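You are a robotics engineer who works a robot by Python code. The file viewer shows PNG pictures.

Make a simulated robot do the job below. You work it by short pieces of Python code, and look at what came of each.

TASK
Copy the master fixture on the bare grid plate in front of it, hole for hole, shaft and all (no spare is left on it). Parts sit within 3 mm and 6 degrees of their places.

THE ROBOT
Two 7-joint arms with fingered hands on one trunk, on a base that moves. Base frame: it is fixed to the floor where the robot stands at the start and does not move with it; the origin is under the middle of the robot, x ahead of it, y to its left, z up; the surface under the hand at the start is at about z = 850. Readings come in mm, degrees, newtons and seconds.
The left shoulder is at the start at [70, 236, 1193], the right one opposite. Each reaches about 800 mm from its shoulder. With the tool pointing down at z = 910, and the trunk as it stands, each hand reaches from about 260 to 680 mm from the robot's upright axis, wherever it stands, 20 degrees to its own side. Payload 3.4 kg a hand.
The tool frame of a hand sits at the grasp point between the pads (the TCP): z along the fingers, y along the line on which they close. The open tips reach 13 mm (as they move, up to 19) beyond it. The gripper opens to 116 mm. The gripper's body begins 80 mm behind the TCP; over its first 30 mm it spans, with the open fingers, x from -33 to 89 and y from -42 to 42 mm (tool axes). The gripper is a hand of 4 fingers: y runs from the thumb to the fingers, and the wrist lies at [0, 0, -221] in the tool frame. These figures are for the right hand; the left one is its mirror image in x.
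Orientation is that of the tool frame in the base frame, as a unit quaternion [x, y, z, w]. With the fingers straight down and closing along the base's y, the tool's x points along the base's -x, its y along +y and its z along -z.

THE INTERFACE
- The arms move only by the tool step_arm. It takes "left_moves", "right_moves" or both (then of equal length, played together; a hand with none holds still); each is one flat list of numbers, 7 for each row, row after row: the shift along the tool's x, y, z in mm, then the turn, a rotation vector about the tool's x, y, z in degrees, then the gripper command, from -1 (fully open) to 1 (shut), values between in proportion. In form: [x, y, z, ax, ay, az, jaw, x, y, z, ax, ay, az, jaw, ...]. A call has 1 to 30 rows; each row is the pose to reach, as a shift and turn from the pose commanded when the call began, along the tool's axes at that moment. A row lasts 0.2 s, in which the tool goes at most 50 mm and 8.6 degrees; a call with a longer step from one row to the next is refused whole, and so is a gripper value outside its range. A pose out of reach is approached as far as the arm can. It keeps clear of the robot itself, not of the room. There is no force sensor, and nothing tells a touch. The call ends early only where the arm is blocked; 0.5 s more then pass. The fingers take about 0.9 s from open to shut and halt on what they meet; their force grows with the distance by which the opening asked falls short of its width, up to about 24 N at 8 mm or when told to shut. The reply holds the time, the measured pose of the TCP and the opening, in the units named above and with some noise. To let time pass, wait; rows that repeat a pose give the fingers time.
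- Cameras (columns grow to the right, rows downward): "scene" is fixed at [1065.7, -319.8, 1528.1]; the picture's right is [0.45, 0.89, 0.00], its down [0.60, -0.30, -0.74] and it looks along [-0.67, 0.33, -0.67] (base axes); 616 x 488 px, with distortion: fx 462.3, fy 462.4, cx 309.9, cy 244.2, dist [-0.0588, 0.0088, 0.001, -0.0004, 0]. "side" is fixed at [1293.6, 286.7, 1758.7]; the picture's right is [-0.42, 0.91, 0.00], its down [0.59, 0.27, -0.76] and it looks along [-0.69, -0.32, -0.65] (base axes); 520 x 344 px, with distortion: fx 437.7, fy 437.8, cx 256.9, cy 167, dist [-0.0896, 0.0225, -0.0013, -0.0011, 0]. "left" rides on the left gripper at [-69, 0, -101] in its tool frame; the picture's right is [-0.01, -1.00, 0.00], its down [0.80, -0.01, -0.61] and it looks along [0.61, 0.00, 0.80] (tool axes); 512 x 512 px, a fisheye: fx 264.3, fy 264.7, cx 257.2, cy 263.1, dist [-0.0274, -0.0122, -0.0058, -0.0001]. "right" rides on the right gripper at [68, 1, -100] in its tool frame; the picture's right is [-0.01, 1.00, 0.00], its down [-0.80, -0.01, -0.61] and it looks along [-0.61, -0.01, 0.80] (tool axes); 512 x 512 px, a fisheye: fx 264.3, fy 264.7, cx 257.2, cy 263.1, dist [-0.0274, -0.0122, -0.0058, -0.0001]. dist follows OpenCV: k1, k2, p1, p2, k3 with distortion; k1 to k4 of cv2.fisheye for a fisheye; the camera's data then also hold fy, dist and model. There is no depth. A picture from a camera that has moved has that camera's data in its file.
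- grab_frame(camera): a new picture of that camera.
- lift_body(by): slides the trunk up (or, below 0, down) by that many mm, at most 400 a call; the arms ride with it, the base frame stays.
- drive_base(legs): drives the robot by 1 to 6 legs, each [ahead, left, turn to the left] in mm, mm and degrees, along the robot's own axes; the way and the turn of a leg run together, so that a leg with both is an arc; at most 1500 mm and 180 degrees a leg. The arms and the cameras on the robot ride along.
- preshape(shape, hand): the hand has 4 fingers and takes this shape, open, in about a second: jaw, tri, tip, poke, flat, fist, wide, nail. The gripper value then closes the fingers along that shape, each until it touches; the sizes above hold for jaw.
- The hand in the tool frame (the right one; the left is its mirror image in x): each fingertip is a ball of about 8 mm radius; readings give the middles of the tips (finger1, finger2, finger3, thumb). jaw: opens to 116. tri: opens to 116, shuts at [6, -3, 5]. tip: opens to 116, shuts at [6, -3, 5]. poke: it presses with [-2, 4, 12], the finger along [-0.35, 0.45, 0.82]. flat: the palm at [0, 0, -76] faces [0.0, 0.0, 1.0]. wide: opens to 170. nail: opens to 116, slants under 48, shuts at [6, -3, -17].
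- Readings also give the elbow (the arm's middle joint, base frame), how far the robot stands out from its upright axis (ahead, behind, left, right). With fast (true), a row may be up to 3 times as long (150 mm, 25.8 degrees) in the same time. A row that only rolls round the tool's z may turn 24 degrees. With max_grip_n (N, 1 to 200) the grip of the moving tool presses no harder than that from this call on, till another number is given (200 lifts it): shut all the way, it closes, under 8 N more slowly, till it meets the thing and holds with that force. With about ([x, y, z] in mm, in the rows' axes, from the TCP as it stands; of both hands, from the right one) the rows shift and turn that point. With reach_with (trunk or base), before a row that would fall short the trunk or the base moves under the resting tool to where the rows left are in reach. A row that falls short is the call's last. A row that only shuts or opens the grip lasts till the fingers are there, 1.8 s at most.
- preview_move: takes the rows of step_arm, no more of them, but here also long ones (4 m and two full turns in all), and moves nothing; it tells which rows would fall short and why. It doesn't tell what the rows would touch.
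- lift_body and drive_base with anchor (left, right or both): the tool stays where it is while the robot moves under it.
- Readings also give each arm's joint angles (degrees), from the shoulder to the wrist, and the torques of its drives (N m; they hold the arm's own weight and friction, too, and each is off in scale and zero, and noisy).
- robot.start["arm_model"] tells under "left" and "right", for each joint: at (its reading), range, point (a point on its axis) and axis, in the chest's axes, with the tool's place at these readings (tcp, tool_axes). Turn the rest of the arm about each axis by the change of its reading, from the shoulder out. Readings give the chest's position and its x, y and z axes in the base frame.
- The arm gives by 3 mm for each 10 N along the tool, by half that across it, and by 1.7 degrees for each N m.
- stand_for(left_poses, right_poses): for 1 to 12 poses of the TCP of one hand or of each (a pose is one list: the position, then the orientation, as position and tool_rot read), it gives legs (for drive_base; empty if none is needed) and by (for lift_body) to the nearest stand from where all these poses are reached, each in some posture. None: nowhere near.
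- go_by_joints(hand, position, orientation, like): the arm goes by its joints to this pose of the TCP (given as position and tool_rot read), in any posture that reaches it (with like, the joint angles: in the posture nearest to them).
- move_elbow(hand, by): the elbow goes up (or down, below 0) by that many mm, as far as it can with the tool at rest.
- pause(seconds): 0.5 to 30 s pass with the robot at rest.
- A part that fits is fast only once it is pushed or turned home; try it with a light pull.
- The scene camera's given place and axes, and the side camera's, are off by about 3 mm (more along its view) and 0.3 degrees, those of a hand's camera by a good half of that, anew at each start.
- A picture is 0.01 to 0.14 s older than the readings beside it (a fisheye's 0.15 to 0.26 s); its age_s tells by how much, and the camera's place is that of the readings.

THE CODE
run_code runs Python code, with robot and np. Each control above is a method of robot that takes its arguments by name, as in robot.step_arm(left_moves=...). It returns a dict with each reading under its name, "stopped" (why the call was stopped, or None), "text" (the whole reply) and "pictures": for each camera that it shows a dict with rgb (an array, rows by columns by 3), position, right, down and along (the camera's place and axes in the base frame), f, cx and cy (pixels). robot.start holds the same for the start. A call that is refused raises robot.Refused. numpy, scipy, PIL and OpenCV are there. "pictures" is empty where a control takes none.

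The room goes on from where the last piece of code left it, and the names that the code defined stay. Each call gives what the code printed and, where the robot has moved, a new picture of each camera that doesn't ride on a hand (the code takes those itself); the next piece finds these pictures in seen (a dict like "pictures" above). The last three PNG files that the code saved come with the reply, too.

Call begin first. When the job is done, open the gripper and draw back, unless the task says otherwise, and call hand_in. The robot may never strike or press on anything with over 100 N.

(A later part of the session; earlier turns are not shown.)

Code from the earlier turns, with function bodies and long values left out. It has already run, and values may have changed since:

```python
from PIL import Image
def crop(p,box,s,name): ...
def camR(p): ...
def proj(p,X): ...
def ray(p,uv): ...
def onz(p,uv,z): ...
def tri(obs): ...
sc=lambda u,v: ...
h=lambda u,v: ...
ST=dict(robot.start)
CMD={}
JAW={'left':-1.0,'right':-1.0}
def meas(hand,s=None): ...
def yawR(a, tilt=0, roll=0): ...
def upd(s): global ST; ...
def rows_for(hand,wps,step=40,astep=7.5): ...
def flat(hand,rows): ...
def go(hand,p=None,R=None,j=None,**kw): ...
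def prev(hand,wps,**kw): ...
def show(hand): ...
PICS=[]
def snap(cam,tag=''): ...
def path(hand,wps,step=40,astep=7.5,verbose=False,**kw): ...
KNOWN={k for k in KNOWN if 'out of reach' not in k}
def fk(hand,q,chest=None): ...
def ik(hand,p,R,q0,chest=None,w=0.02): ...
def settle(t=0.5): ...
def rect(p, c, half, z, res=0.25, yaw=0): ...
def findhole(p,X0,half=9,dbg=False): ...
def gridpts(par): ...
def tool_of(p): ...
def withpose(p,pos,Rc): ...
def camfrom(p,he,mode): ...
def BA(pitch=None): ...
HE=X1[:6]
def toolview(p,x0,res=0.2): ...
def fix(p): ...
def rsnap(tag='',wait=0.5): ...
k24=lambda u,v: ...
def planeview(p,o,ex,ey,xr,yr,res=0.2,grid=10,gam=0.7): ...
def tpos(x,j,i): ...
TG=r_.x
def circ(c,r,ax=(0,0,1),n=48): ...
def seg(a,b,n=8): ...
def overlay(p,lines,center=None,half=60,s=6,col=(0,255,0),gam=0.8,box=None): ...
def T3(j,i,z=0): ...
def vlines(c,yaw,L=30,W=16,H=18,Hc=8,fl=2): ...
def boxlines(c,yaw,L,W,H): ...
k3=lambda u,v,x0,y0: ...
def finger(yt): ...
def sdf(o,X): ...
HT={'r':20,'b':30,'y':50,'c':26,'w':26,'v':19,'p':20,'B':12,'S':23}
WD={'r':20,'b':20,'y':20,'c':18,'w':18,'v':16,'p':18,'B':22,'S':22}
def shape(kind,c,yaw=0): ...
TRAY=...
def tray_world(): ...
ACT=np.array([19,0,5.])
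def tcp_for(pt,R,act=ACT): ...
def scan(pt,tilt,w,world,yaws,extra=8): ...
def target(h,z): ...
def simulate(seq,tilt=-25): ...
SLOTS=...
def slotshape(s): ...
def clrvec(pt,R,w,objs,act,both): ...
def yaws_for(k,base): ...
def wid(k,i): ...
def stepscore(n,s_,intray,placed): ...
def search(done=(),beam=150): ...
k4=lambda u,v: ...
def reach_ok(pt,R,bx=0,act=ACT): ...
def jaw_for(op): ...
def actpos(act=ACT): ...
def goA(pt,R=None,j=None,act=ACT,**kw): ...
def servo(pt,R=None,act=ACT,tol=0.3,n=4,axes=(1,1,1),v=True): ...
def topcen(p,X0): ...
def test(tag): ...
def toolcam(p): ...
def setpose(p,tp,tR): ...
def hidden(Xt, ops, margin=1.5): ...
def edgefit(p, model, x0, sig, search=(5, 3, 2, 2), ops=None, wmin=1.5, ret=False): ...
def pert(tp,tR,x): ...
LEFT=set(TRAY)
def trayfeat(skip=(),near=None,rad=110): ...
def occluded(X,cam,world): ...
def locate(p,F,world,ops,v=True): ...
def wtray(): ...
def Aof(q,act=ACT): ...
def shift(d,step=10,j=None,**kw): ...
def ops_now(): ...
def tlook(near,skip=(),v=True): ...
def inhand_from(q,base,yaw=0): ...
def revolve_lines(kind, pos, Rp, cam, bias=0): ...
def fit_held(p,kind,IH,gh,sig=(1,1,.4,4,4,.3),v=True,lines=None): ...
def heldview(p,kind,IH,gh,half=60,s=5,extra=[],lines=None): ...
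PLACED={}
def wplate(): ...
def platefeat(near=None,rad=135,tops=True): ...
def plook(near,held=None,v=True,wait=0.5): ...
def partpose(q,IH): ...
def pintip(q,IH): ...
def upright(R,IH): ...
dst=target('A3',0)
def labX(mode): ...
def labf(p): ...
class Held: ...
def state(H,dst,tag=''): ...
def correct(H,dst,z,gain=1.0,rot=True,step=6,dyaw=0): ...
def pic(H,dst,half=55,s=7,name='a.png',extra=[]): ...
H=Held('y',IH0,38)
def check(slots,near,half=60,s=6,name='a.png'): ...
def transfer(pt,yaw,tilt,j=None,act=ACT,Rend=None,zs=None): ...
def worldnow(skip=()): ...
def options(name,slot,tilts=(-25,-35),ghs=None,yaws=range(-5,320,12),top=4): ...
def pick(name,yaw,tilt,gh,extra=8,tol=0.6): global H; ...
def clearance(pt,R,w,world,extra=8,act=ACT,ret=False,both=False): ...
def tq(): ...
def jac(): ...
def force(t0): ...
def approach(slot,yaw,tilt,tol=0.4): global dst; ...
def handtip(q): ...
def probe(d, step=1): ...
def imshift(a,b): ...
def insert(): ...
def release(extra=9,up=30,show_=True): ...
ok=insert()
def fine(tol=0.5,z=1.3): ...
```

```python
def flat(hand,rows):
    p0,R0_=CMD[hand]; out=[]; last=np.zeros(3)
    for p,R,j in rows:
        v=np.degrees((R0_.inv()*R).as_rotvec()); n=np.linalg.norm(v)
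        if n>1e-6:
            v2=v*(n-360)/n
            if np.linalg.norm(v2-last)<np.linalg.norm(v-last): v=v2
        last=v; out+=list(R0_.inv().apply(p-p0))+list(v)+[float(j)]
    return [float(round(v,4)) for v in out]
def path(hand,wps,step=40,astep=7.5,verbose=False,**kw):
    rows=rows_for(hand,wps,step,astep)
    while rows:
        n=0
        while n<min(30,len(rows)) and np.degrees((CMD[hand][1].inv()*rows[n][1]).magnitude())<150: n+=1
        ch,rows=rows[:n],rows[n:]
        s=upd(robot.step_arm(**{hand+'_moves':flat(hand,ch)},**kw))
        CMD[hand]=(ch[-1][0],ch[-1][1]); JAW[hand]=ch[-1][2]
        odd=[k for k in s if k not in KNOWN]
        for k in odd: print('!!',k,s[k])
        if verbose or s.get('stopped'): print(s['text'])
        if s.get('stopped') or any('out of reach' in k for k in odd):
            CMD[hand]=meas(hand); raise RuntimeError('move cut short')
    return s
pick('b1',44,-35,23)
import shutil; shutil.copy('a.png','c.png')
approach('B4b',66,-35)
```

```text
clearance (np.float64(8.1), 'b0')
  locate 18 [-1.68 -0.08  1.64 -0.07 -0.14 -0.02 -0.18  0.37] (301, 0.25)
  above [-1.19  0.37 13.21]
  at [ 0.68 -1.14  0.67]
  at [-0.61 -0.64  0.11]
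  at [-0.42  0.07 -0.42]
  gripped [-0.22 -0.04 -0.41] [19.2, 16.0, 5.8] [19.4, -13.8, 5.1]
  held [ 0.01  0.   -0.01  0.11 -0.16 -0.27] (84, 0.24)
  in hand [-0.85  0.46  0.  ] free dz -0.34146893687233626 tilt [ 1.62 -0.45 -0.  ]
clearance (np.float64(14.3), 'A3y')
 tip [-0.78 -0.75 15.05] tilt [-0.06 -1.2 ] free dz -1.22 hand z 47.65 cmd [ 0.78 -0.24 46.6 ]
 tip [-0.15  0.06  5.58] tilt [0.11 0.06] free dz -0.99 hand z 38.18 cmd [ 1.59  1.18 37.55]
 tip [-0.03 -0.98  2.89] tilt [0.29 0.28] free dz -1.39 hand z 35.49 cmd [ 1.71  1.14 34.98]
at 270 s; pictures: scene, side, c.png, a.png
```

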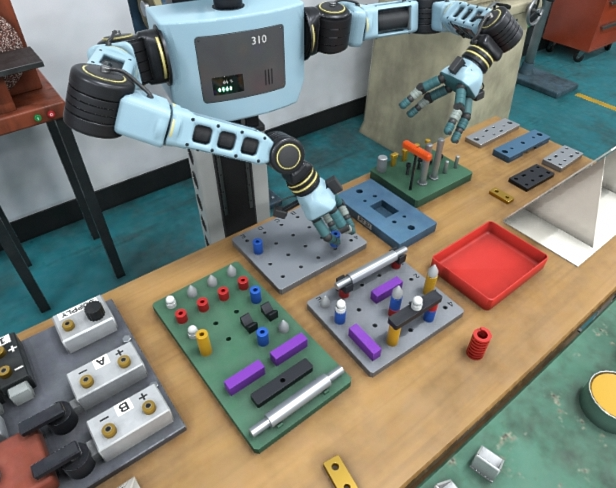

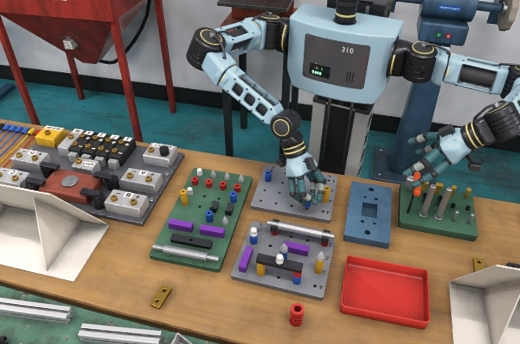

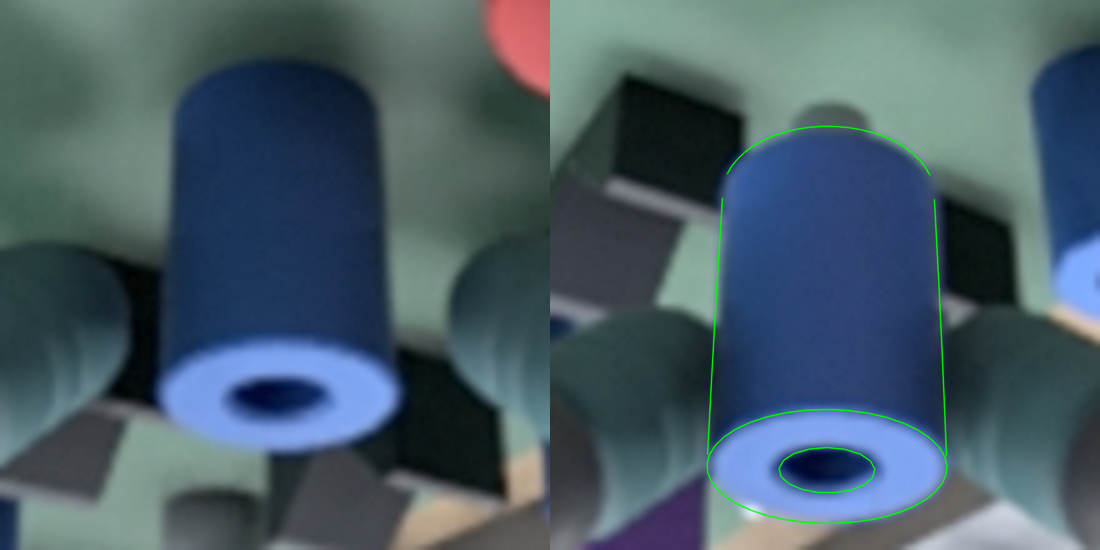

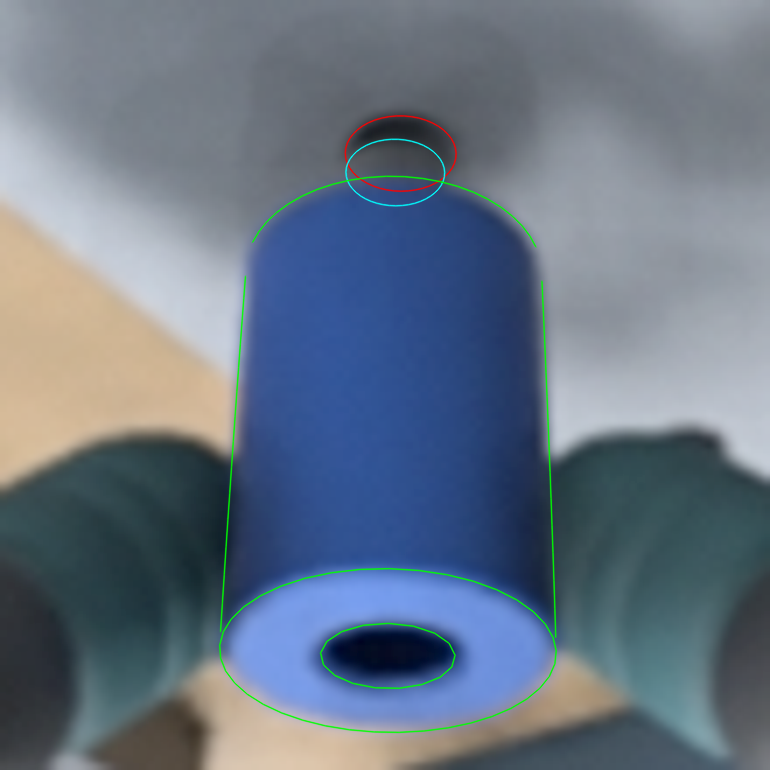

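```python
def finish():
    fine(); ok=insert()
    if ok and handtip(H.q)[2]<-9.3: shift([0,0,0.7]); release()
    else: print('not released')
finish()
options('r2','A1r',tilts=(-35,)); options('w0','E2w')
```

```text
tip [0.09 0.41 1.15] tilt [0.28 0.43] free dz -1.12 hand z 33.75 cmd [ 1.73  1.83 33.39]
  depth [ 0.11  0.13 -1.08] force [ 0.4   0.42 -0.16] shift in hand px [0. 0.]
  depth [-0.66  0.27 -3.35] force [ 0.54  0.09 -0.27] shift in hand px [ 0.  -0.5]
  depth [-0.29  0.82 -7.51] force [ 1.17  0.59 -0.78] shift in hand px [0. 0.]
  depth [-0.35  0.45 -9.9 ] force [ 0.79  0.07 -0.01] shift in hand px [-0.25 -0.25]
  depth [ -0.09   0.35 -10.44] force [-0.33 -0.86  4.07] shift in hand px [-0.25  0.5 ]
  depth [ -0.11   0.32 -10.53] force [-0.6  -0.64  5.12] shift in hand px [-0.75  0.75]
  locate 11 [-0.84 -2.2   0.64  0.02 -0.02 -0.01  0.    0.08] (102, 0.17)
  held [ 0.26  0.45 -0.47  0.76  0.28 -0.19] (110, 0.18)
seat [ 0.18  0.65 -0.47]
r2 A1r -35 14 pick 259:8 247:8 127:8 139:6 115:5 271:5 55:4 319:4 103:3 235:3
r2 A1r -35 14 put  91:31 295:29 283:29 103:29 79:28 67:27 271:24 151:22 115:22 235:20
w0 E2w -25 13 pick 163:8 235:8 307:8 175:7 223:4 187:4 295:4 247:3 319:3 151:2
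w0 E2w -25 13 put  103:67 127:66 115:66 139:64 91:62 151:59 79:57 163:54 67:52 7:52
w0 E2w -35 13 pick 163:10 307:8 319:7 175:7 43:6 31:6 235:5 151:5 19:5 295:4
w0 E2w -35 13 put  235:53 295:53 79:52 91:52 307:52 223:51 283:51 115:51 103:50 127:50
at 282 s; pictures: scene, side, a.png, b.png
```

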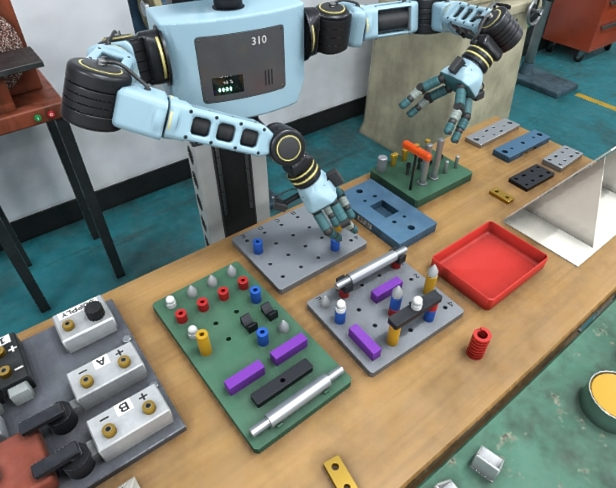

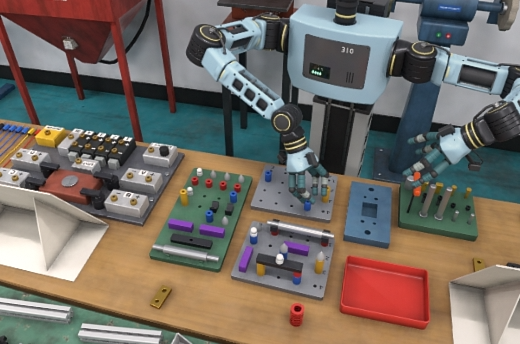

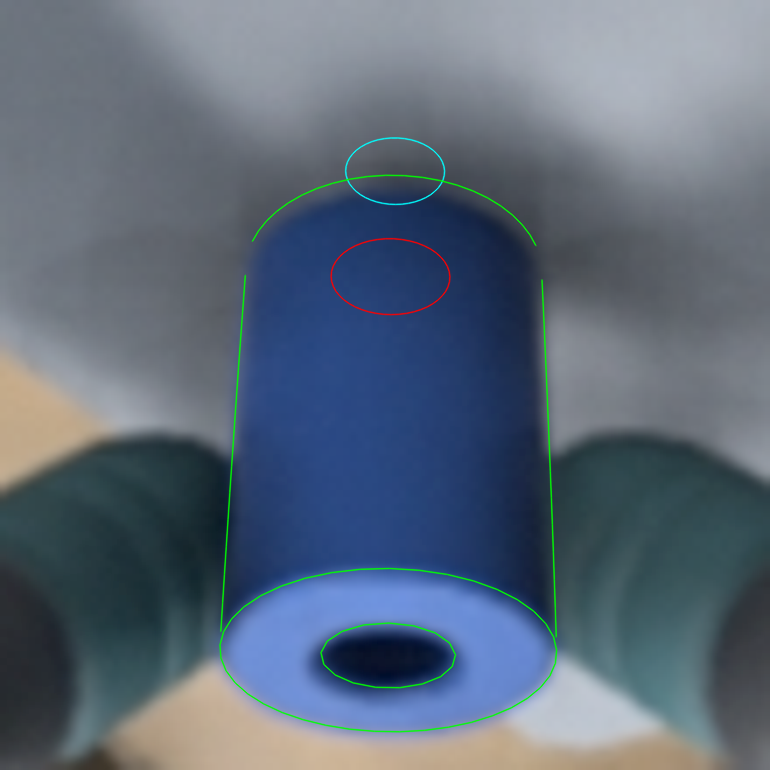

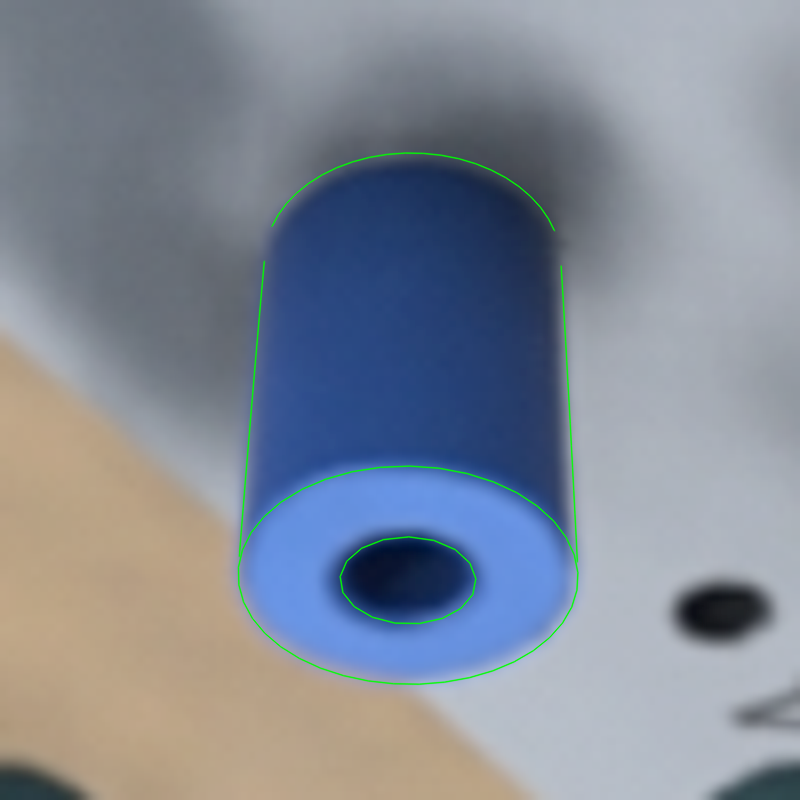

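```python
pick('r2',128,-35,14); shutil.copy('a.png','c.png')
approach('A1r',103,-35)
```

```text
clearance (np.float64(7.5), 'r1')
  locate 15 [ 2.48 -0.64  0.04  0.01  0.06  0.02 -0.09  0.15] (208, 0.28)
  above [-0.24  0.25 12.5 ]
  at [ 0.7   0.42 -0.47]
  at [0.45 0.3  0.16]
  gripped [0.24 0.57 1.01] [18.7, 15.9, 5.0] [18.8, -13.8, 3.3]
  held [-0.03  0.1  -0.03  0.36  0.47 -0.13] (68, 0.36)
  in hand [ 0.63 -0.91 -0.12] free dz -1.680702632682616 tilt [3.75 3.9  0.  ]
clearance (np.float64(29.3), 'A3y')
 tip [-0.6  -1.81 15.24] tilt [ 1.22 -1.86] free dz -1.68 hand z 40.25 cmd [ 0.25  1.6  39.  ]
 tip [ 0.5  -0.51  6.3 ] tilt [-0.16  1.71] free dz -1.38 hand z 31.27 cmd [ 0.32  4.22 29.7 ]
 tip [-0.16  0.18  1.73] tilt [ 0.45 -0.87] free dz -1.16 hand z 26.78 cmd [-0.02  3.89 26.49]
at 303 s; pictures: scene, side, c.png, a.png
```

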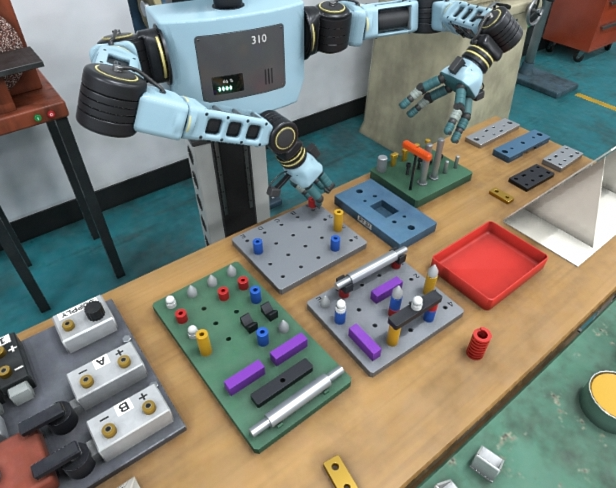

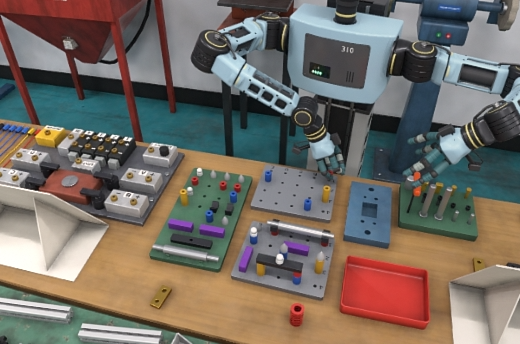

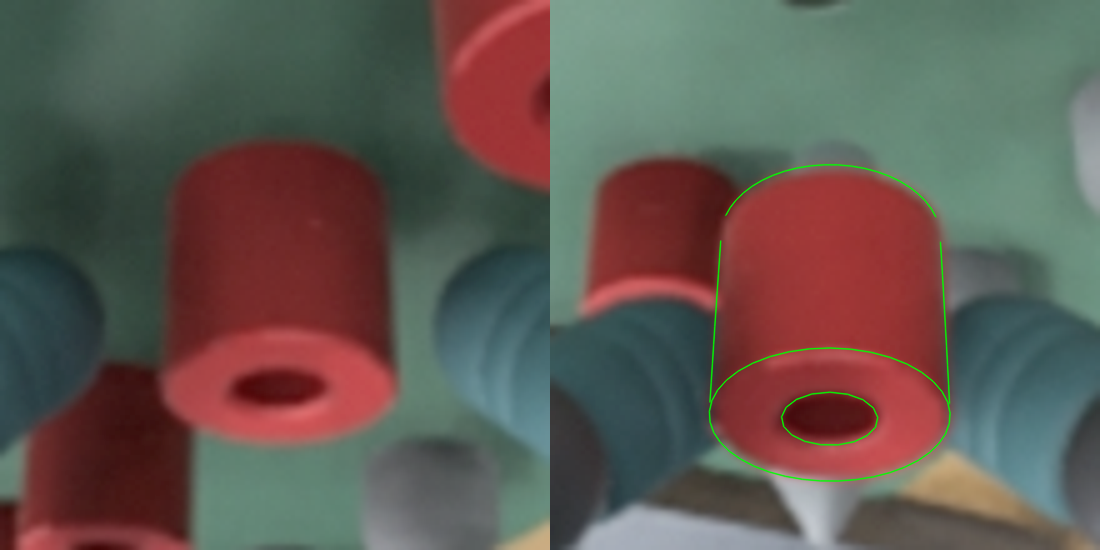

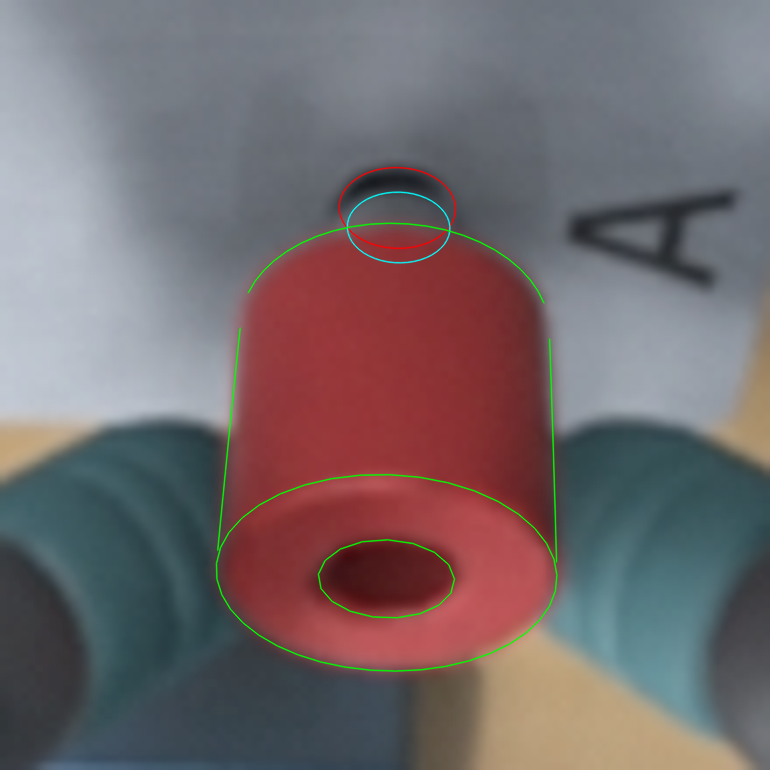

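```python
finish()
options('w0','E2w'); options('c2','E1c')
```

```text
tip [-0.5   0.48  1.24] tilt [ 0.96 -0.61] free dz -1.05 hand z 26.28 cmd [ 0.1   3.76 26.06]
  depth [-0.16  0.08 -1.96] force [-0.07  0.36 -0.39] shift in hand px [ 0.   -0.75]
  depth [ 0.54  0.77 -3.04] force [-0.7   0.1   0.04] shift in hand px [ 0.   -0.75]
  depth [-0.18  0.31 -7.22] force [-0.17 -0.12  0.55] shift in hand px [ 0.   -1.75]
  depth [ 0.31  0.38 -9.73] force [-0.54  0.48  0.62] shift in hand px [ 0.75 -1.25]
  depth [  0.55   0.64 -10.64] force [-0.91  1.4   2.62] shift in hand px [1.25 0.75]
  depth [  0.4    0.29 -11.15] force [-0.9   1.54  4.18] shift in hand px [1.25 2.75]
  depth [  0.19   0.4  -11.6 ] force [-0.83  1.49  5.1 ] shift in hand px [0.75 3.25]
  locate 9 [ 0.53 -0.23  0.71 -0.01 -0.01  0.01 -0.    0.1 ] (85, 0.16)
  held [-0.42  1.4  -1.44  1.64  0.93 -0.09] (100, 0.18)
seat [-0.58  1.68 -1.44]
w0 E2w -25 13 pick 163:8 235:8 307:8 175:7 223:4 187:4 295:4 247:3 319:3 151:2
w0 E2w -25 13 put  103:67 127:66 115:66 139:64 91:62 151:59 79:57 163:54 67:52 7:52
w0 E2w -35 13 pick 163:10 307:8 319:7 175:7 43:6 31:6 235:5 151:5 19:5 295:4
w0 E2w -35 13 put  235:53 295:53 79:52 91:52 307:52 223:51 283:51 115:51 103:50 127:50
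c2 E1c -25 10.3 pick 223:3 151:0 43:0 7:0 199:-0 163:-0 211:-1 103:-1 -5:-1 55:-1
c2 E1c -25 10.3 put  187:26 199:24 175:20 211:17 163:13 223:10 151:6 295:4 235:3 91:1
c2 E1c -35 10.3 pick 103:4 283:3 115:3 91:3 55:2 295:1 271:1 79:1 151:1 235:0
c2 E1c -35 10.3 put  187:23(hid) 199:20(hid) 175:16 211:13 163:8 295:6 223:5 91:3 307:2 151:1
at 319 s; pictures: scene, side, a.png, b.png
```

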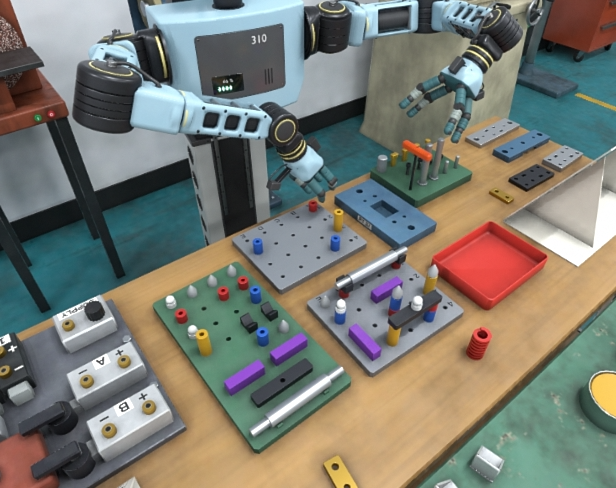

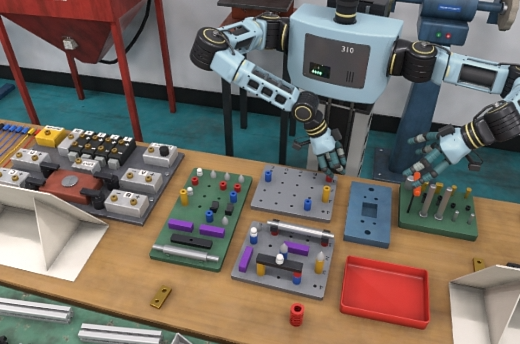

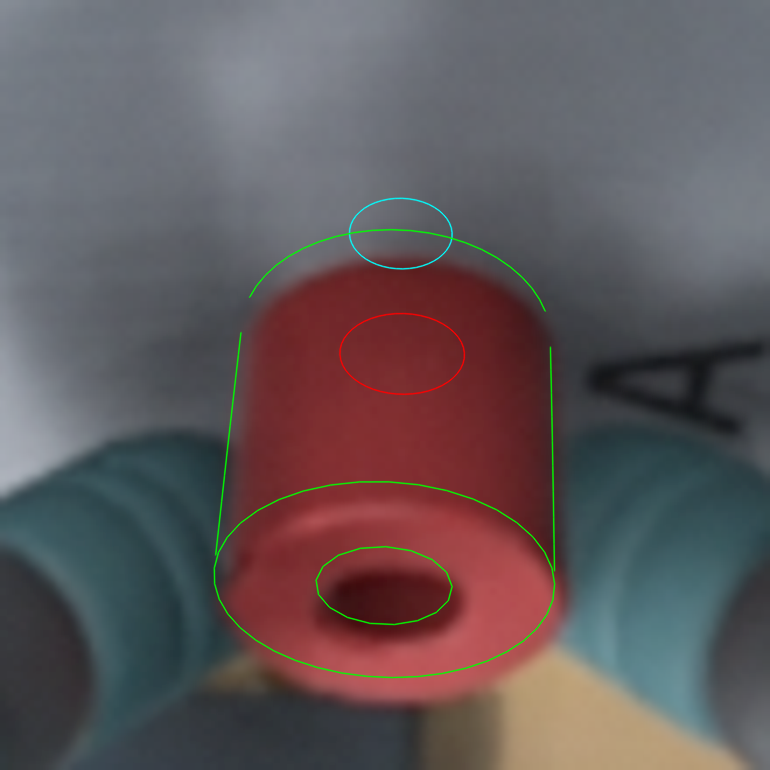

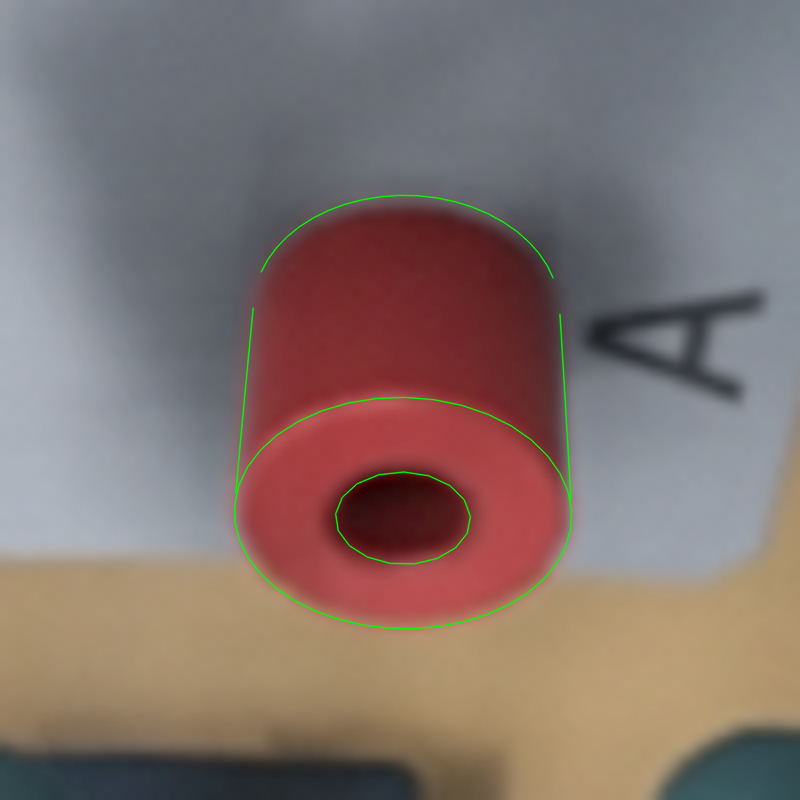

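```python
PAR={'rby':dict(rt=10,rh=4,rb=10,rs=10,zt=0),'c':dict(rb=9,rs=9,ch=13,zt=26,rt=1.5,rs2=9),'w':dict(rb=9,rs=9,h=10,rr=9,zc=18,R=8)}
def revolve_lines(kind,pos,Rp,cam,bias=0,par=None):
    M=Rp.as_matrix(); cl=(cam-pos)@M; a0=np.arctan2(cl[1],cl[0]); rho=np.hypot(cl[0],cl[1]); out=[]
    P_=par or PAR['rby' if kind in 'rby' else kind]
    def arc(z,r,a1,a2,n): t=a0+np.radians(np.linspace(a1,a2,n)); return np.c_[r*np.cos(t),r*np.sin(t),np.full(n,z)]
    def side(z1,r1,z2,r2,n,sg):
        sl=(r1-r2)/(z2-z1); c=np.clip((r1-sl*(cl[2]-z1))/rho,-1,1); t=a0+sg*np.arccos(c); z=np.linspace(z1,z2,n); r=r1+(r2-r1)*(z-z1)/(z2-z1)+bias
        return np.c_[r*np.cos(t),r*np.sin(t),z]
    if kind in 'rby':
        Hh=HT[kind]+P_['zt']; out=[arc(Hh,P_['rt']+bias,0,360,40),arc(Hh,P_['rh']-bias,0,360,18),arc(0,P_['rb']+bias,-70,70,22)]+[side(1,P_['rs'],Hh-1,P_['rs'],HT[kind]//2,sg) for sg in(1,-1)]
    if kind=='c':
        sl=(P_['rs2']-P_['rt'])/(P_['zt']-P_['ch'])
        out=[arc(0,P_['rb']+bias,-75,75,22)]+[side(1,P_['rs'],11,P_['rs'],6,sg) for sg in(1,-1)]+[side(P_['ch']+1,P_['rs2']-sl,P_['zt']-1,P_['rt']+sl,12,sg) for sg in(1,-1)]+[arc(P_['zt'],P_['rt']+bias,0,360,10)]
    if kind=='w':
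        c=np.array([0,0,P_['zc']]); out=[arc(0,P_['rb']+bias,-75,75,22),arc(P_['h'],P_['rr']+bias,-70,70,20)]+[side(1,P_['rs'],9,P_['rs'],5,sg) for sg in(1,-1)]
        d=cl-c; d/=np.linalg.norm(d); e1=np.cross(d,[0,0,1]); e1/=np.linalg.norm(e1); e2=np.cross(e1,d); t=np.radians(np.linspace(5,175,26))
        out.append(c+(P_['R']+bias)*(np.cos(t)[:,None]*e1+np.sin(t)[:,None]*e2))
    return [pos+L@M.T for L in out]
def calib_shape(q,kind,base,ops=(28,28),sig=1):
    key='rby' if kind in 'rby' else kind; names=list(PAR[key]); x0=np.array([PAR[key][n] for n in names],float); ih=inhand_from(q,base)
    x,info=edgefit(q,lambda x:revolve_lines(kind,ih[0]+ih[1].apply([x[-2],x[-1],0]),ih[1],HE[:3],par=dict(zip(names,x))),np.r_[x0,0,0],[sig]*len(names)+[.15,.15],ops=ops,search=(3,2,2,2))
    print(kind,{n:round(float(v),2) for n,v in zip(names,x)},x[-2:],info); return dict(zip(names,x))
pl=[p for p in PICS if p['tag']=='plate']
def relocate(p,near,placed):
    global PLACED
    keep=PLACED; PLACED={k:v for k,v in keep.items() if k in placed}; q=locate(p,platefeat(near),wplate(),(28,28),v=False); PLACED=keep; return q
for s_ in PLACED:
    k=SLOTS[s_][0]; c=[p for p in pl if np.hypot(*((p['meas'][0]+p['meas'][1].apply(ACT))-PLACED[s_])[:2])<6][-1]
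    calib_shape(relocate(c,PLACED[s_],list(PLACED)),k,PLACED[s_])
```

```text
y {'rt': 9.76, 'rh': 4.38, 'rb': 9.66, 'rs': 9.83, 'zt': 0.07} [ 0.04 -0.02] (127, 0.15)
b {'rt': 9.61, 'rh': 4.49, 'rb': 9.63, 'rs': 9.85, 'zt': -0.03} [-0.01 -0.09] (109, 0.14)
b {'rt': 9.82, 'rh': 4.19, 'rb': 9.51, 'rs': 9.83, 'zt': -0.24} [0.12 0.01] (110, 0.21)
r {'rt': 9.92, 'rh': 4.04, 'rb': 9.37, 'rs': 9.85, 'zt': -0.43} [-0.03  0.03] (100, 0.21)
at 319 s; pictures: none, as the robot has not moved
```

```python
PAR['rby']=dict(rt=9.8,rh=4.25,rb=9.5,rs=9.85,zt=-0.15)
def pick(name,yaw,tilt,gh,extra=8,tol=0.6,ztol=0.6):
    global H
    k=name[0]; src=T3(*TRAY[name]); a=src+[0,0,gh]
    print('clearance',clearance(a,yawR(yaw,tilt),WD[k],worldnow([name]),extra))
    transfer(src+[0,0,HT[k]+22],yaw,tilt,jaw_for(WD[k]+extra))
    q=tlook(src); shift(src+[0,0,HT[k]+6]-Aof(q),8); q=tlook(src,v=False); e=Aof(q)-a; print('  above',e)
    if k in 'cw': PAR[k]=calib_shape(q,k,src,ops_now())
    shift(-e*[.7,.7,1]+[0,0,1.2],6)
    for i in range(4):
        q=tlook(src,v=False); e=Aof(q)-a; print('  at',e)
        if np.abs(e[:2]).max()<tol and abs(e[2])<ztol: break
        shift(-e*.75)
    q0=q
    if k in 'cw': PAR[k]=calib_shape(q,k,src,ops_now(),sig=.4)
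    path('right',[(None,None,jaw_for(WD[k]-9))]*2)
    qg=tlook(src,skip=[name],v=False); print('  gripped',Aof(qg)-a,ST['right_fingertips'][0],ST['right_fingertips'][3])
    H=Held(k,inhand_from(qg,src,TG[2] if k=='v' else 0),gh); H.name=name; H.qg=qg
    if k=='v': H.lines=vfit_lines; H.sig=H.sig+(4,)
    shift([0,0,12],3); shift([0,0,25],12); LEFT.discard(name)
    p=rsnap('held'); H.fit(p,v=True); print('  in hand',H.g(),'free dz',H.dz,'tilt',np.degrees((H.IH0[1].inv()*H.IH[1]).as_rotvec()))
    fn=H.lines or revolve_lines; ih=inhand_from(q0,src,TG[2] if k=='v' else 0)
    Image.fromarray(np.hstack([heldview(q0,k,ih,gh,50,5,lines=H.lines),heldview(qg,k,H.IH0,gh,50,5,lines=H.lines),heldview(p,k,H.IH,gh,50,5,lines=H.lines)])).save('c.png')
def support_off(q,c,outer=True):
    tp,tR=q['tool']; Mi=tR.as_matrix(); cam=q['position']; a0=np.arctan2(*(cam-c)[1::-1]); t=a0+np.radians(np.linspace(-120,120,30))
    def model(x):
        cc=c+[x[0],x[1],-.15]; L=[circ(cc,4.25-x[2],n=24)]
        if outer: L.append(cc+(9.8+x[2])*np.c_[np.cos(t),np.sin(t),0*t])
        return [(l-tp)@Mi for l in L]
    x,info=edgefit(q,model,np.zeros(3),[.6,.6,.3],ops=ops_now(),search=(3,2,2)); print('  support off',x,info); return np.r_[x[:2],0]
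def approach(slot,yaw,tilt):
    global dst
    k,hh,z,_=SLOTS[slot]; dst=target(hh,z); H.slot=slot
    print('clearance',clearance(dst+[0,0,H.gh],yawR(yaw,tilt),WD[k],worldnow([s_ for s_ in PLACED if SLOTS[s_][1]==hh])))
    R=upright(yawR(yaw,tilt),H.IH); a=dst+[0,0,27]+R.apply(ACT-H.IH[0])
    transfer(a,yaw,tilt,Rend=R)
    q=state(H,dst)
    if z>0:
        o=support_off(q,dst,outer=slot!='C4w'); dst=dst+np.clip(o,-.9,.9); H.tip=pintip(q,H.IH)-dst
    correct(H,dst,7); state(H,dst); correct(H,dst,3.5,gain=.8,rot=np.abs(H.ax).max()>1.5); state(H,dst); pic(H,dst)
pick('w0',165,-35,14)
```

```text
clearance (np.float64(9.6), 'c2')
  locate 6 [ 0.57  0.05  0.78 -0.   -0.02  0.06 -0.01  0.26] (125, 0.29)
  above [-0.85 -0.54 18.1 ]
w {'rb': 8.81, 'rs': 9.09, 'h': 9.57, 'rr': 9.45, 'zc': 16.25, 'R': 7.81} [-0.67  0.19] (78, 0.13)
  at [ 0.3  -0.66  1.37]
  at [ 0.86 -0.43  1.16]
  at [ 0.02 -0.14 -0.16]
w {'rb': 8.88, 'rs': 9.13, 'h': 9.55, 'rr': 9.59, 'zc': 16.18, 'R': 7.77} [-0.97  0.16] (72, 0.15)
  gripped [-0.34 -0.03 -0.55] [18.7, 14.1, 4.1] [18.2, -13.0, 4.2]
  held [ 0.15 -0.04  0.   -0.35 -0.31 -0.1 ] (52, 0.21)
  in hand [-0.08 -0.17 -0.01] free dz 0.42914429882801686 tilt [-1.14 -7.19 -0.02]
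at 334 s; pictures: scene, side, c.png
```

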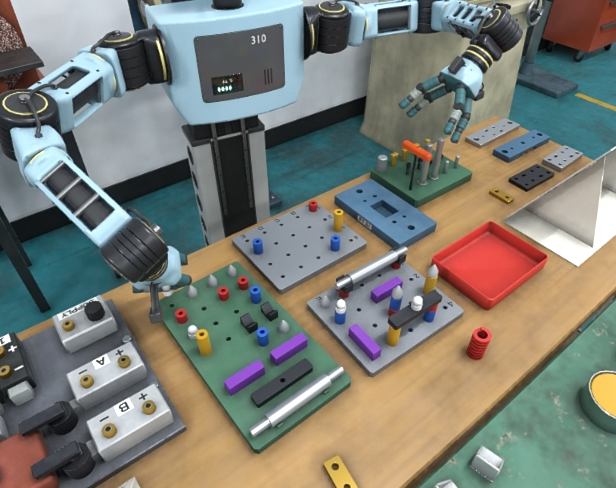

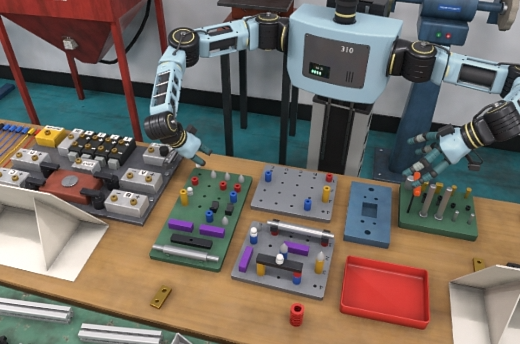

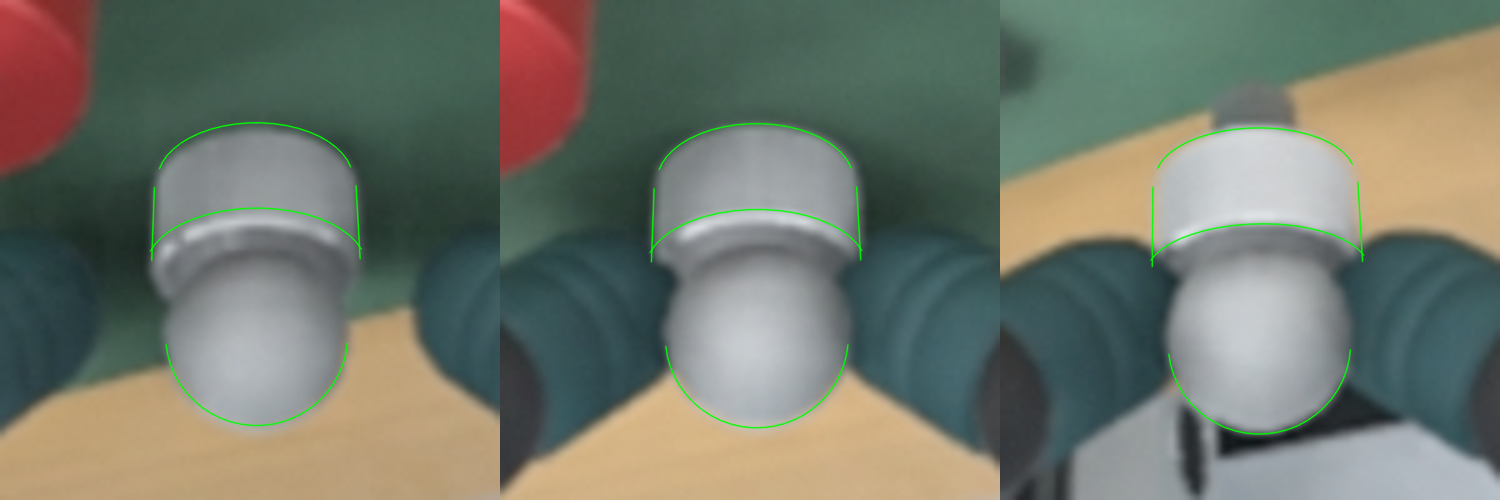

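```python
PIN=dict(r=3.5,L=10.0,rt=3.1)
def pin_lines(kind,pos,Rp,cam,bias=0,pin=None,rb=None):
    pin=pin or PIN; M=Rp.as_matrix(); cl=(cam-pos)@M; a0=np.arctan2(cl[1],cl[0]); t=a0+np.radians(np.linspace(-60,60,16))
    L=np.c_[(pin['rt']+bias)*np.cos(t),(pin['rt']+bias)*np.sin(t),np.full(len(t),-pin['L'])]
    return [pos+L@M.T]
def pin_visible(kind,IH):
    cl=IH[1].inv().apply(HE[:3]-IH[0]); ang=np.arctan2(np.hypot(cl[0],cl[1]),cl[2]); rb={'c':8.8,'w':8.8,'v':8}.get(kind,9.5)
    return 10*np.sin(ang)-(rb-3.1)*np.cos(ang)
def withpin(kind,pos,Rp,cam,bias=0): return revolve_lines(kind,pos,Rp,cam,bias)+pin_lines(kind,pos,Rp,cam,bias)
hp=[p for p in PICS if p['tag']=='held']; print(len(hp))
up=lambda tl:yawR(0,tl).inv()
ims=[]
for p,k,gh in zip(hp[2:5],'bbr',(23,23,14)):
    Rp=up(-35); ih=(ACT-Rp.apply([0,0,gh]),Rp)
    for i in range(2): ih=fit_held(p,k,ih,gh,sig=(2,2,.06,4,4,.3),v=False)
    x,info=edgefit(p,lambda x:pin_lines(k,ih[0]+ih[1].apply([0,x[2],0]),ih[1],HE[:3],pin=dict(L=x[0],rt=x[1])),[10,3.1,0],[1,.4,.3],search=(3,2,2))
    print(k,'tilt',np.degrees((Rp.inv()*ih[1]).as_rotvec()),'pin',x,info,pin_visible(k,ih))
    ims.append(heldview(p,k,ih,gh,45,5,lines=withpin))
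Image.fromarray(np.hstack(ims)).save('a.png')
```

```text
6
b tilt [-1.58 -1.    0.  ] pin [9.79 3.08 0.02] (8, 0.37) 3.585626214623466
b tilt [ 1.6  -0.62  0.  ] pin [ 9.42  3.36 -0.14] (16, 0.14) 3.700728382662599
r tilt [10.42  4.94 -0.32] pin [10.   3.1  0. ] (0, None) 5.2767808300604875
at 334 s; pictures: a.png
```

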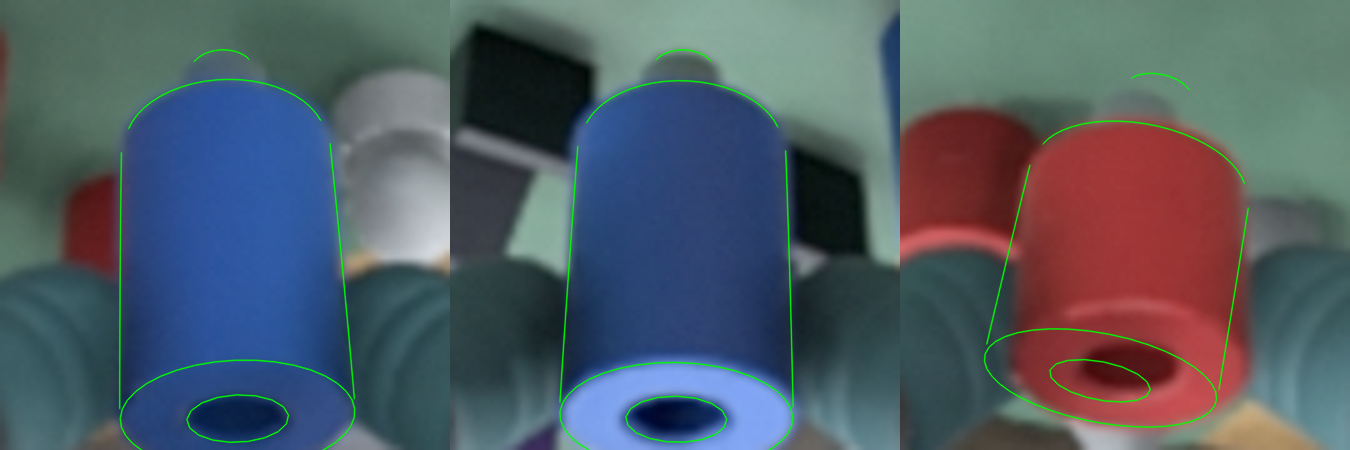

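```python
PIN=dict(L=9.6,rt=3.2)
H.lines=withpin; H.fit(hp[-1],v=True); H.fit(hp[-1],v=True); print(H.g(),np.degrees((H.IH0[1].inv()*H.IH[1]).as_rotvec()))
Image.fromarray(heldview(hp[-1],'w',H.IH,14,45,8,lines=withpin)).save('c.png')
approach('E2w',235,-35)
```

```text
held [ 0.07 -0.05  0.    0.01 -0.13 -0.11] (52, 0.24)
  held [ 0.08 -0.01  0.    0.02 -0.2  -0.11] (52, 0.2)
[-0.07 -0.15 -0.  ] [-0.91 -7.17 -0.01]
clearance (np.float64(53.6), 'c0')
 tip [ 0.08  0.19 17.25] tilt [1.68 3.14] free dz -0.20 hand z 40.73 cmd [-0.24 -0.27 40.49]
  support off [-0.1   0.2   0.18] (54, 0.34)
 tip [1.29 0.59 7.05] tilt [-2.45 -0.29] free dz 2.94 hand z 30.50 cmd [-1.01 -1.75 30.24]
 tip [-0.38 -0.79  2.95] tilt [-1.57  1.63] free dz 1.69 hand z 26.44 cmd [-1.04 -2.1  26.75]
at 341 s; pictures: scene, side, c.png, a.png
```

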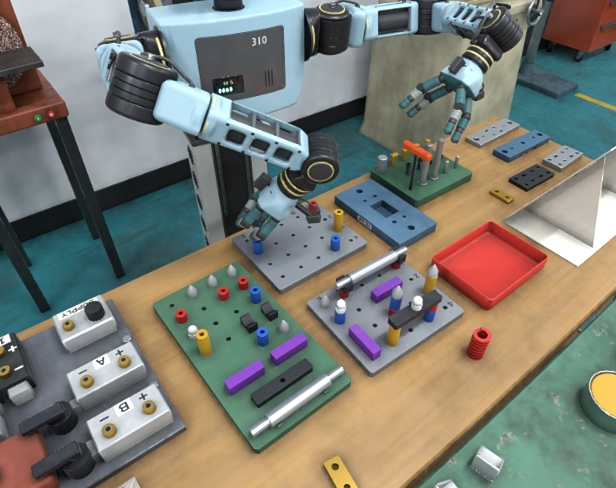

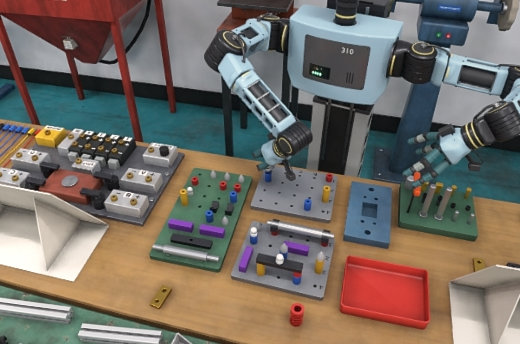

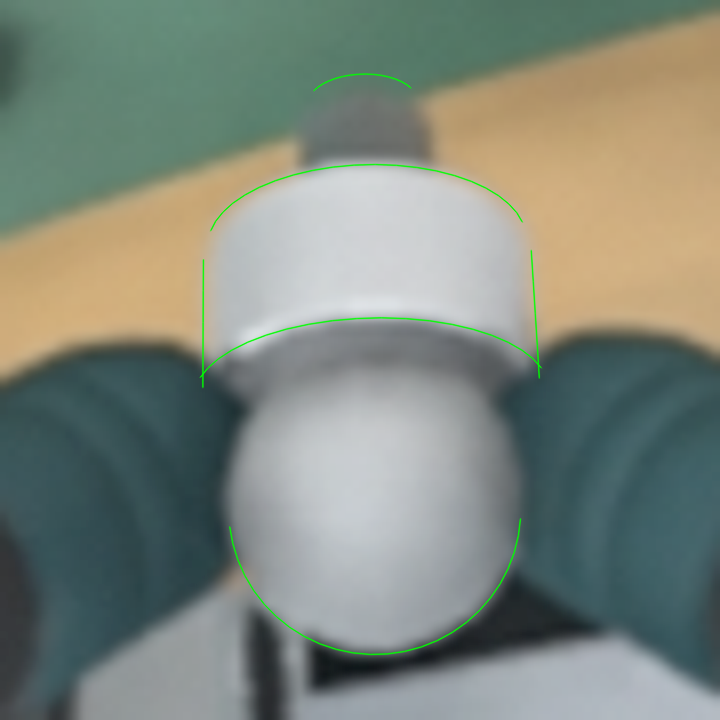

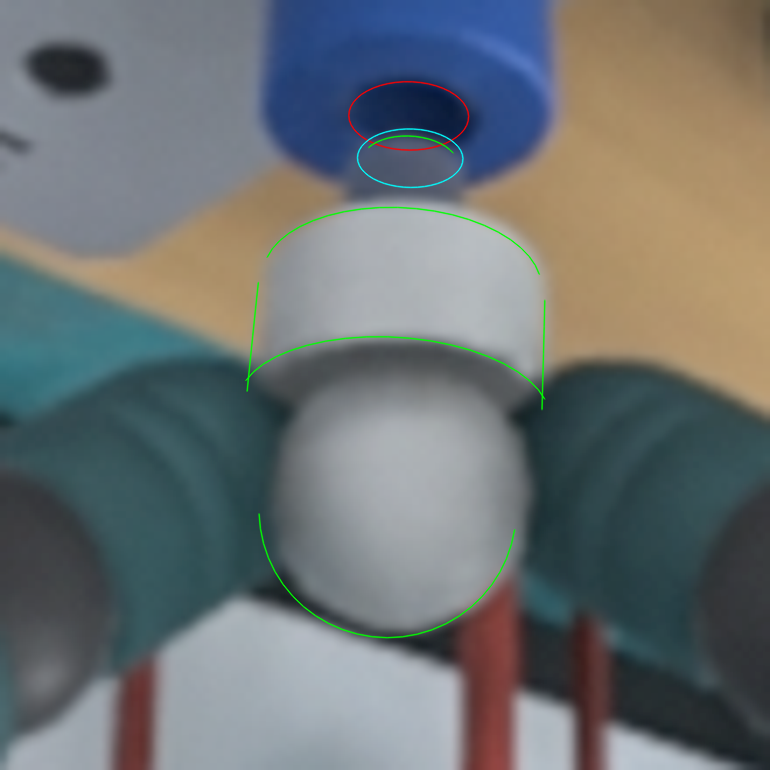

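```python
ref=hp[-1]
H.IH=H.IH0; H.fit(ref); H.fit(ref); H.anchor=H.IH
last=[p for p in PICS if p['tag']=='plate'][-3:]
for p in last: print(imshift(ref,p))
Image.fromarray(np.hstack([heldview(p,'w',H.IH,14,42,4.5,lines=withpin) for p in [ref]+last])).save('a.png')
```

```text
[-8. 14.]
[ 3.5  -1.75]
[ 3.25 -2.75]
at 341 s; pictures: a.png
```

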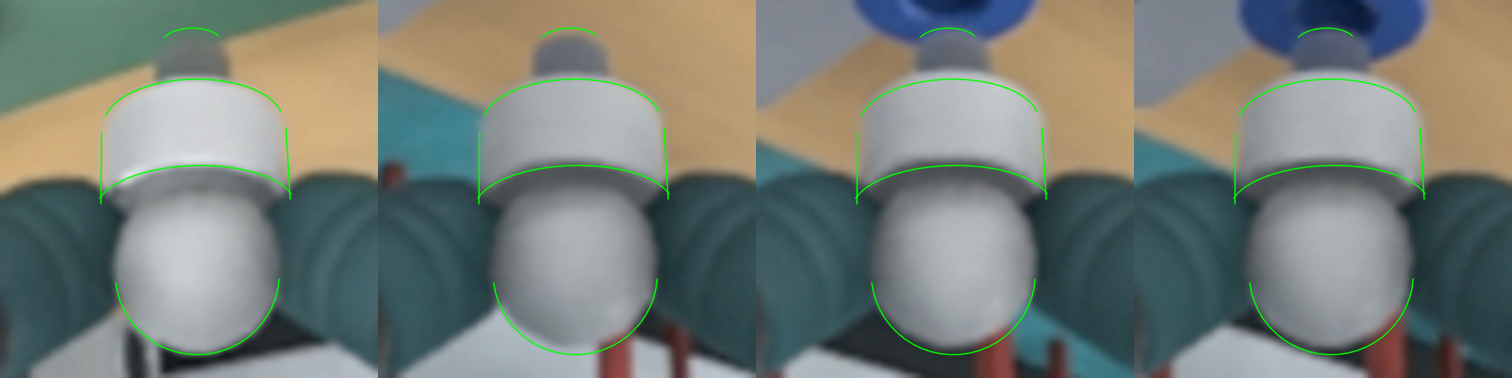

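```python
print(ST['right_fingertips'])
tc=toolcam(ref)
Z=[]
for p in [H.qg,ref]+last:
    im=planeview(toolcam(p),[19,0,0],[0,1,0],[0,0,1],(-45,45),(-30,35),0.2,grid=5,gam=.55); Z.append(im)
Image.fromarray(np.vstack([np.hstack(Z[:3]),np.hstack(Z[3:]+[Z[0]*0])])).save('a.png')
```

```text
[[19.5, 12.8, 4.6], [-18.8, 6.6, 1.8], [-18.7, -5.3, 2.6], [19.1, -13.2, 4.0]]
at 341 s; pictures: a.png
```

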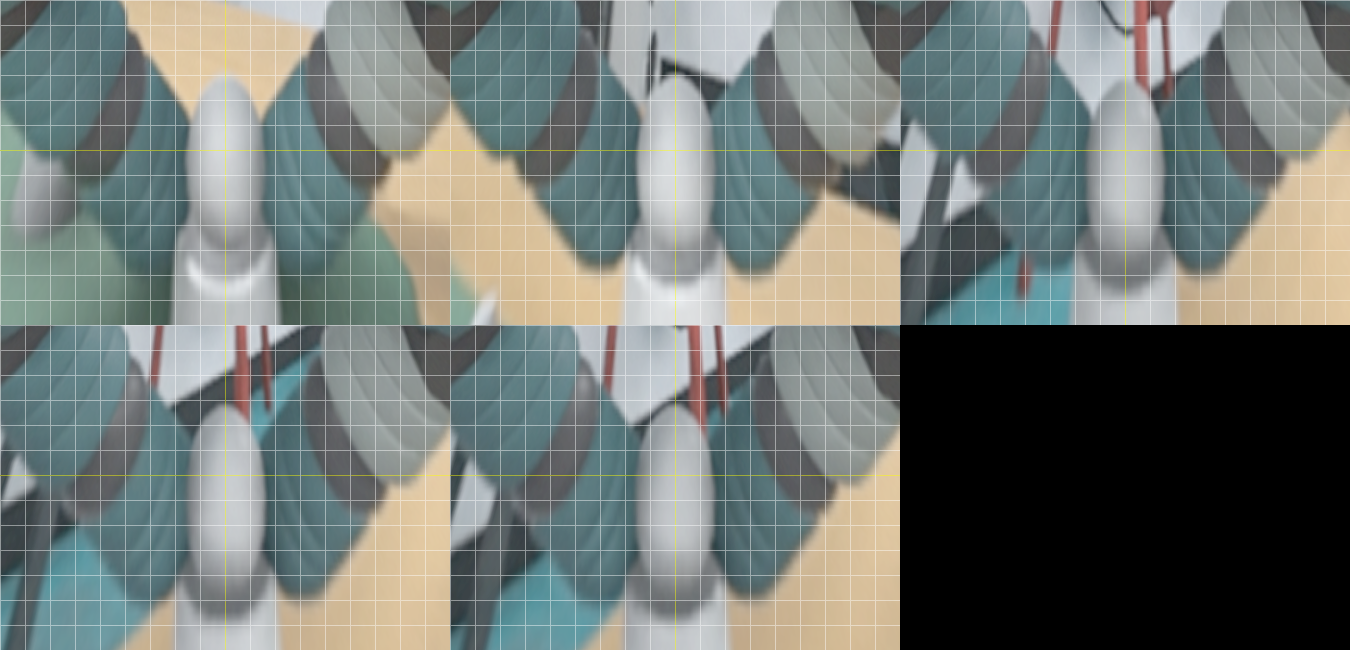

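```python
_oldfit=Held.fit
def afit(s,p,v=False,sig=None):
    if getattr(s,'anchor',None) is None:
        _oldfit(s,p,v=False); _oldfit(s,p,v=v); s.anchor=s.IH; return s.IH
    sg=(1.,1.,.05,s.rs,s.rs,.2)+((s.rs*2,) if len(s.sig)>6 else ())
    s.IH=fit_held(p,s.kind,s.anchor,s.gh,sig=sg,v=v,lines=s.lines); s.dz=0; return s.IH
Held.fit=afit; Held.rs=0.7
H.anchor=(H.anchor[0]+H.anchor[1].apply([0,0,-.35]),H.anchor[1])
for p in last:
    H.fit(p,v=True)
state(H,dst); correct(H,dst,3.5,gain=.8); state(H,dst); pic(H,dst,45,9);
```

```text
held [-0.04  0.03 -0.    0.44  3.42 -0.25] (68, 0.39)
  held [ 0.65 -0.11 -0.   -0.74  1.98 -0.2 ] (68, 0.36)
  held [ 0.36  0.68  0.   -3.02  2.94  0.17] (67, 0.29)
 tip [-1.04 -0.76  3.25] tilt [-0.76 -0.3 ] free dz 0.00 hand z 27.04 cmd [-1.04 -2.1  26.75]
 tip [ 0.32 -0.43  2.66] tilt [1.52 0.05] free dz 0.00 hand z 26.47 cmd [ 0.11 -1.37 27.01]
at 343 s; pictures: scene, side, a.png
```

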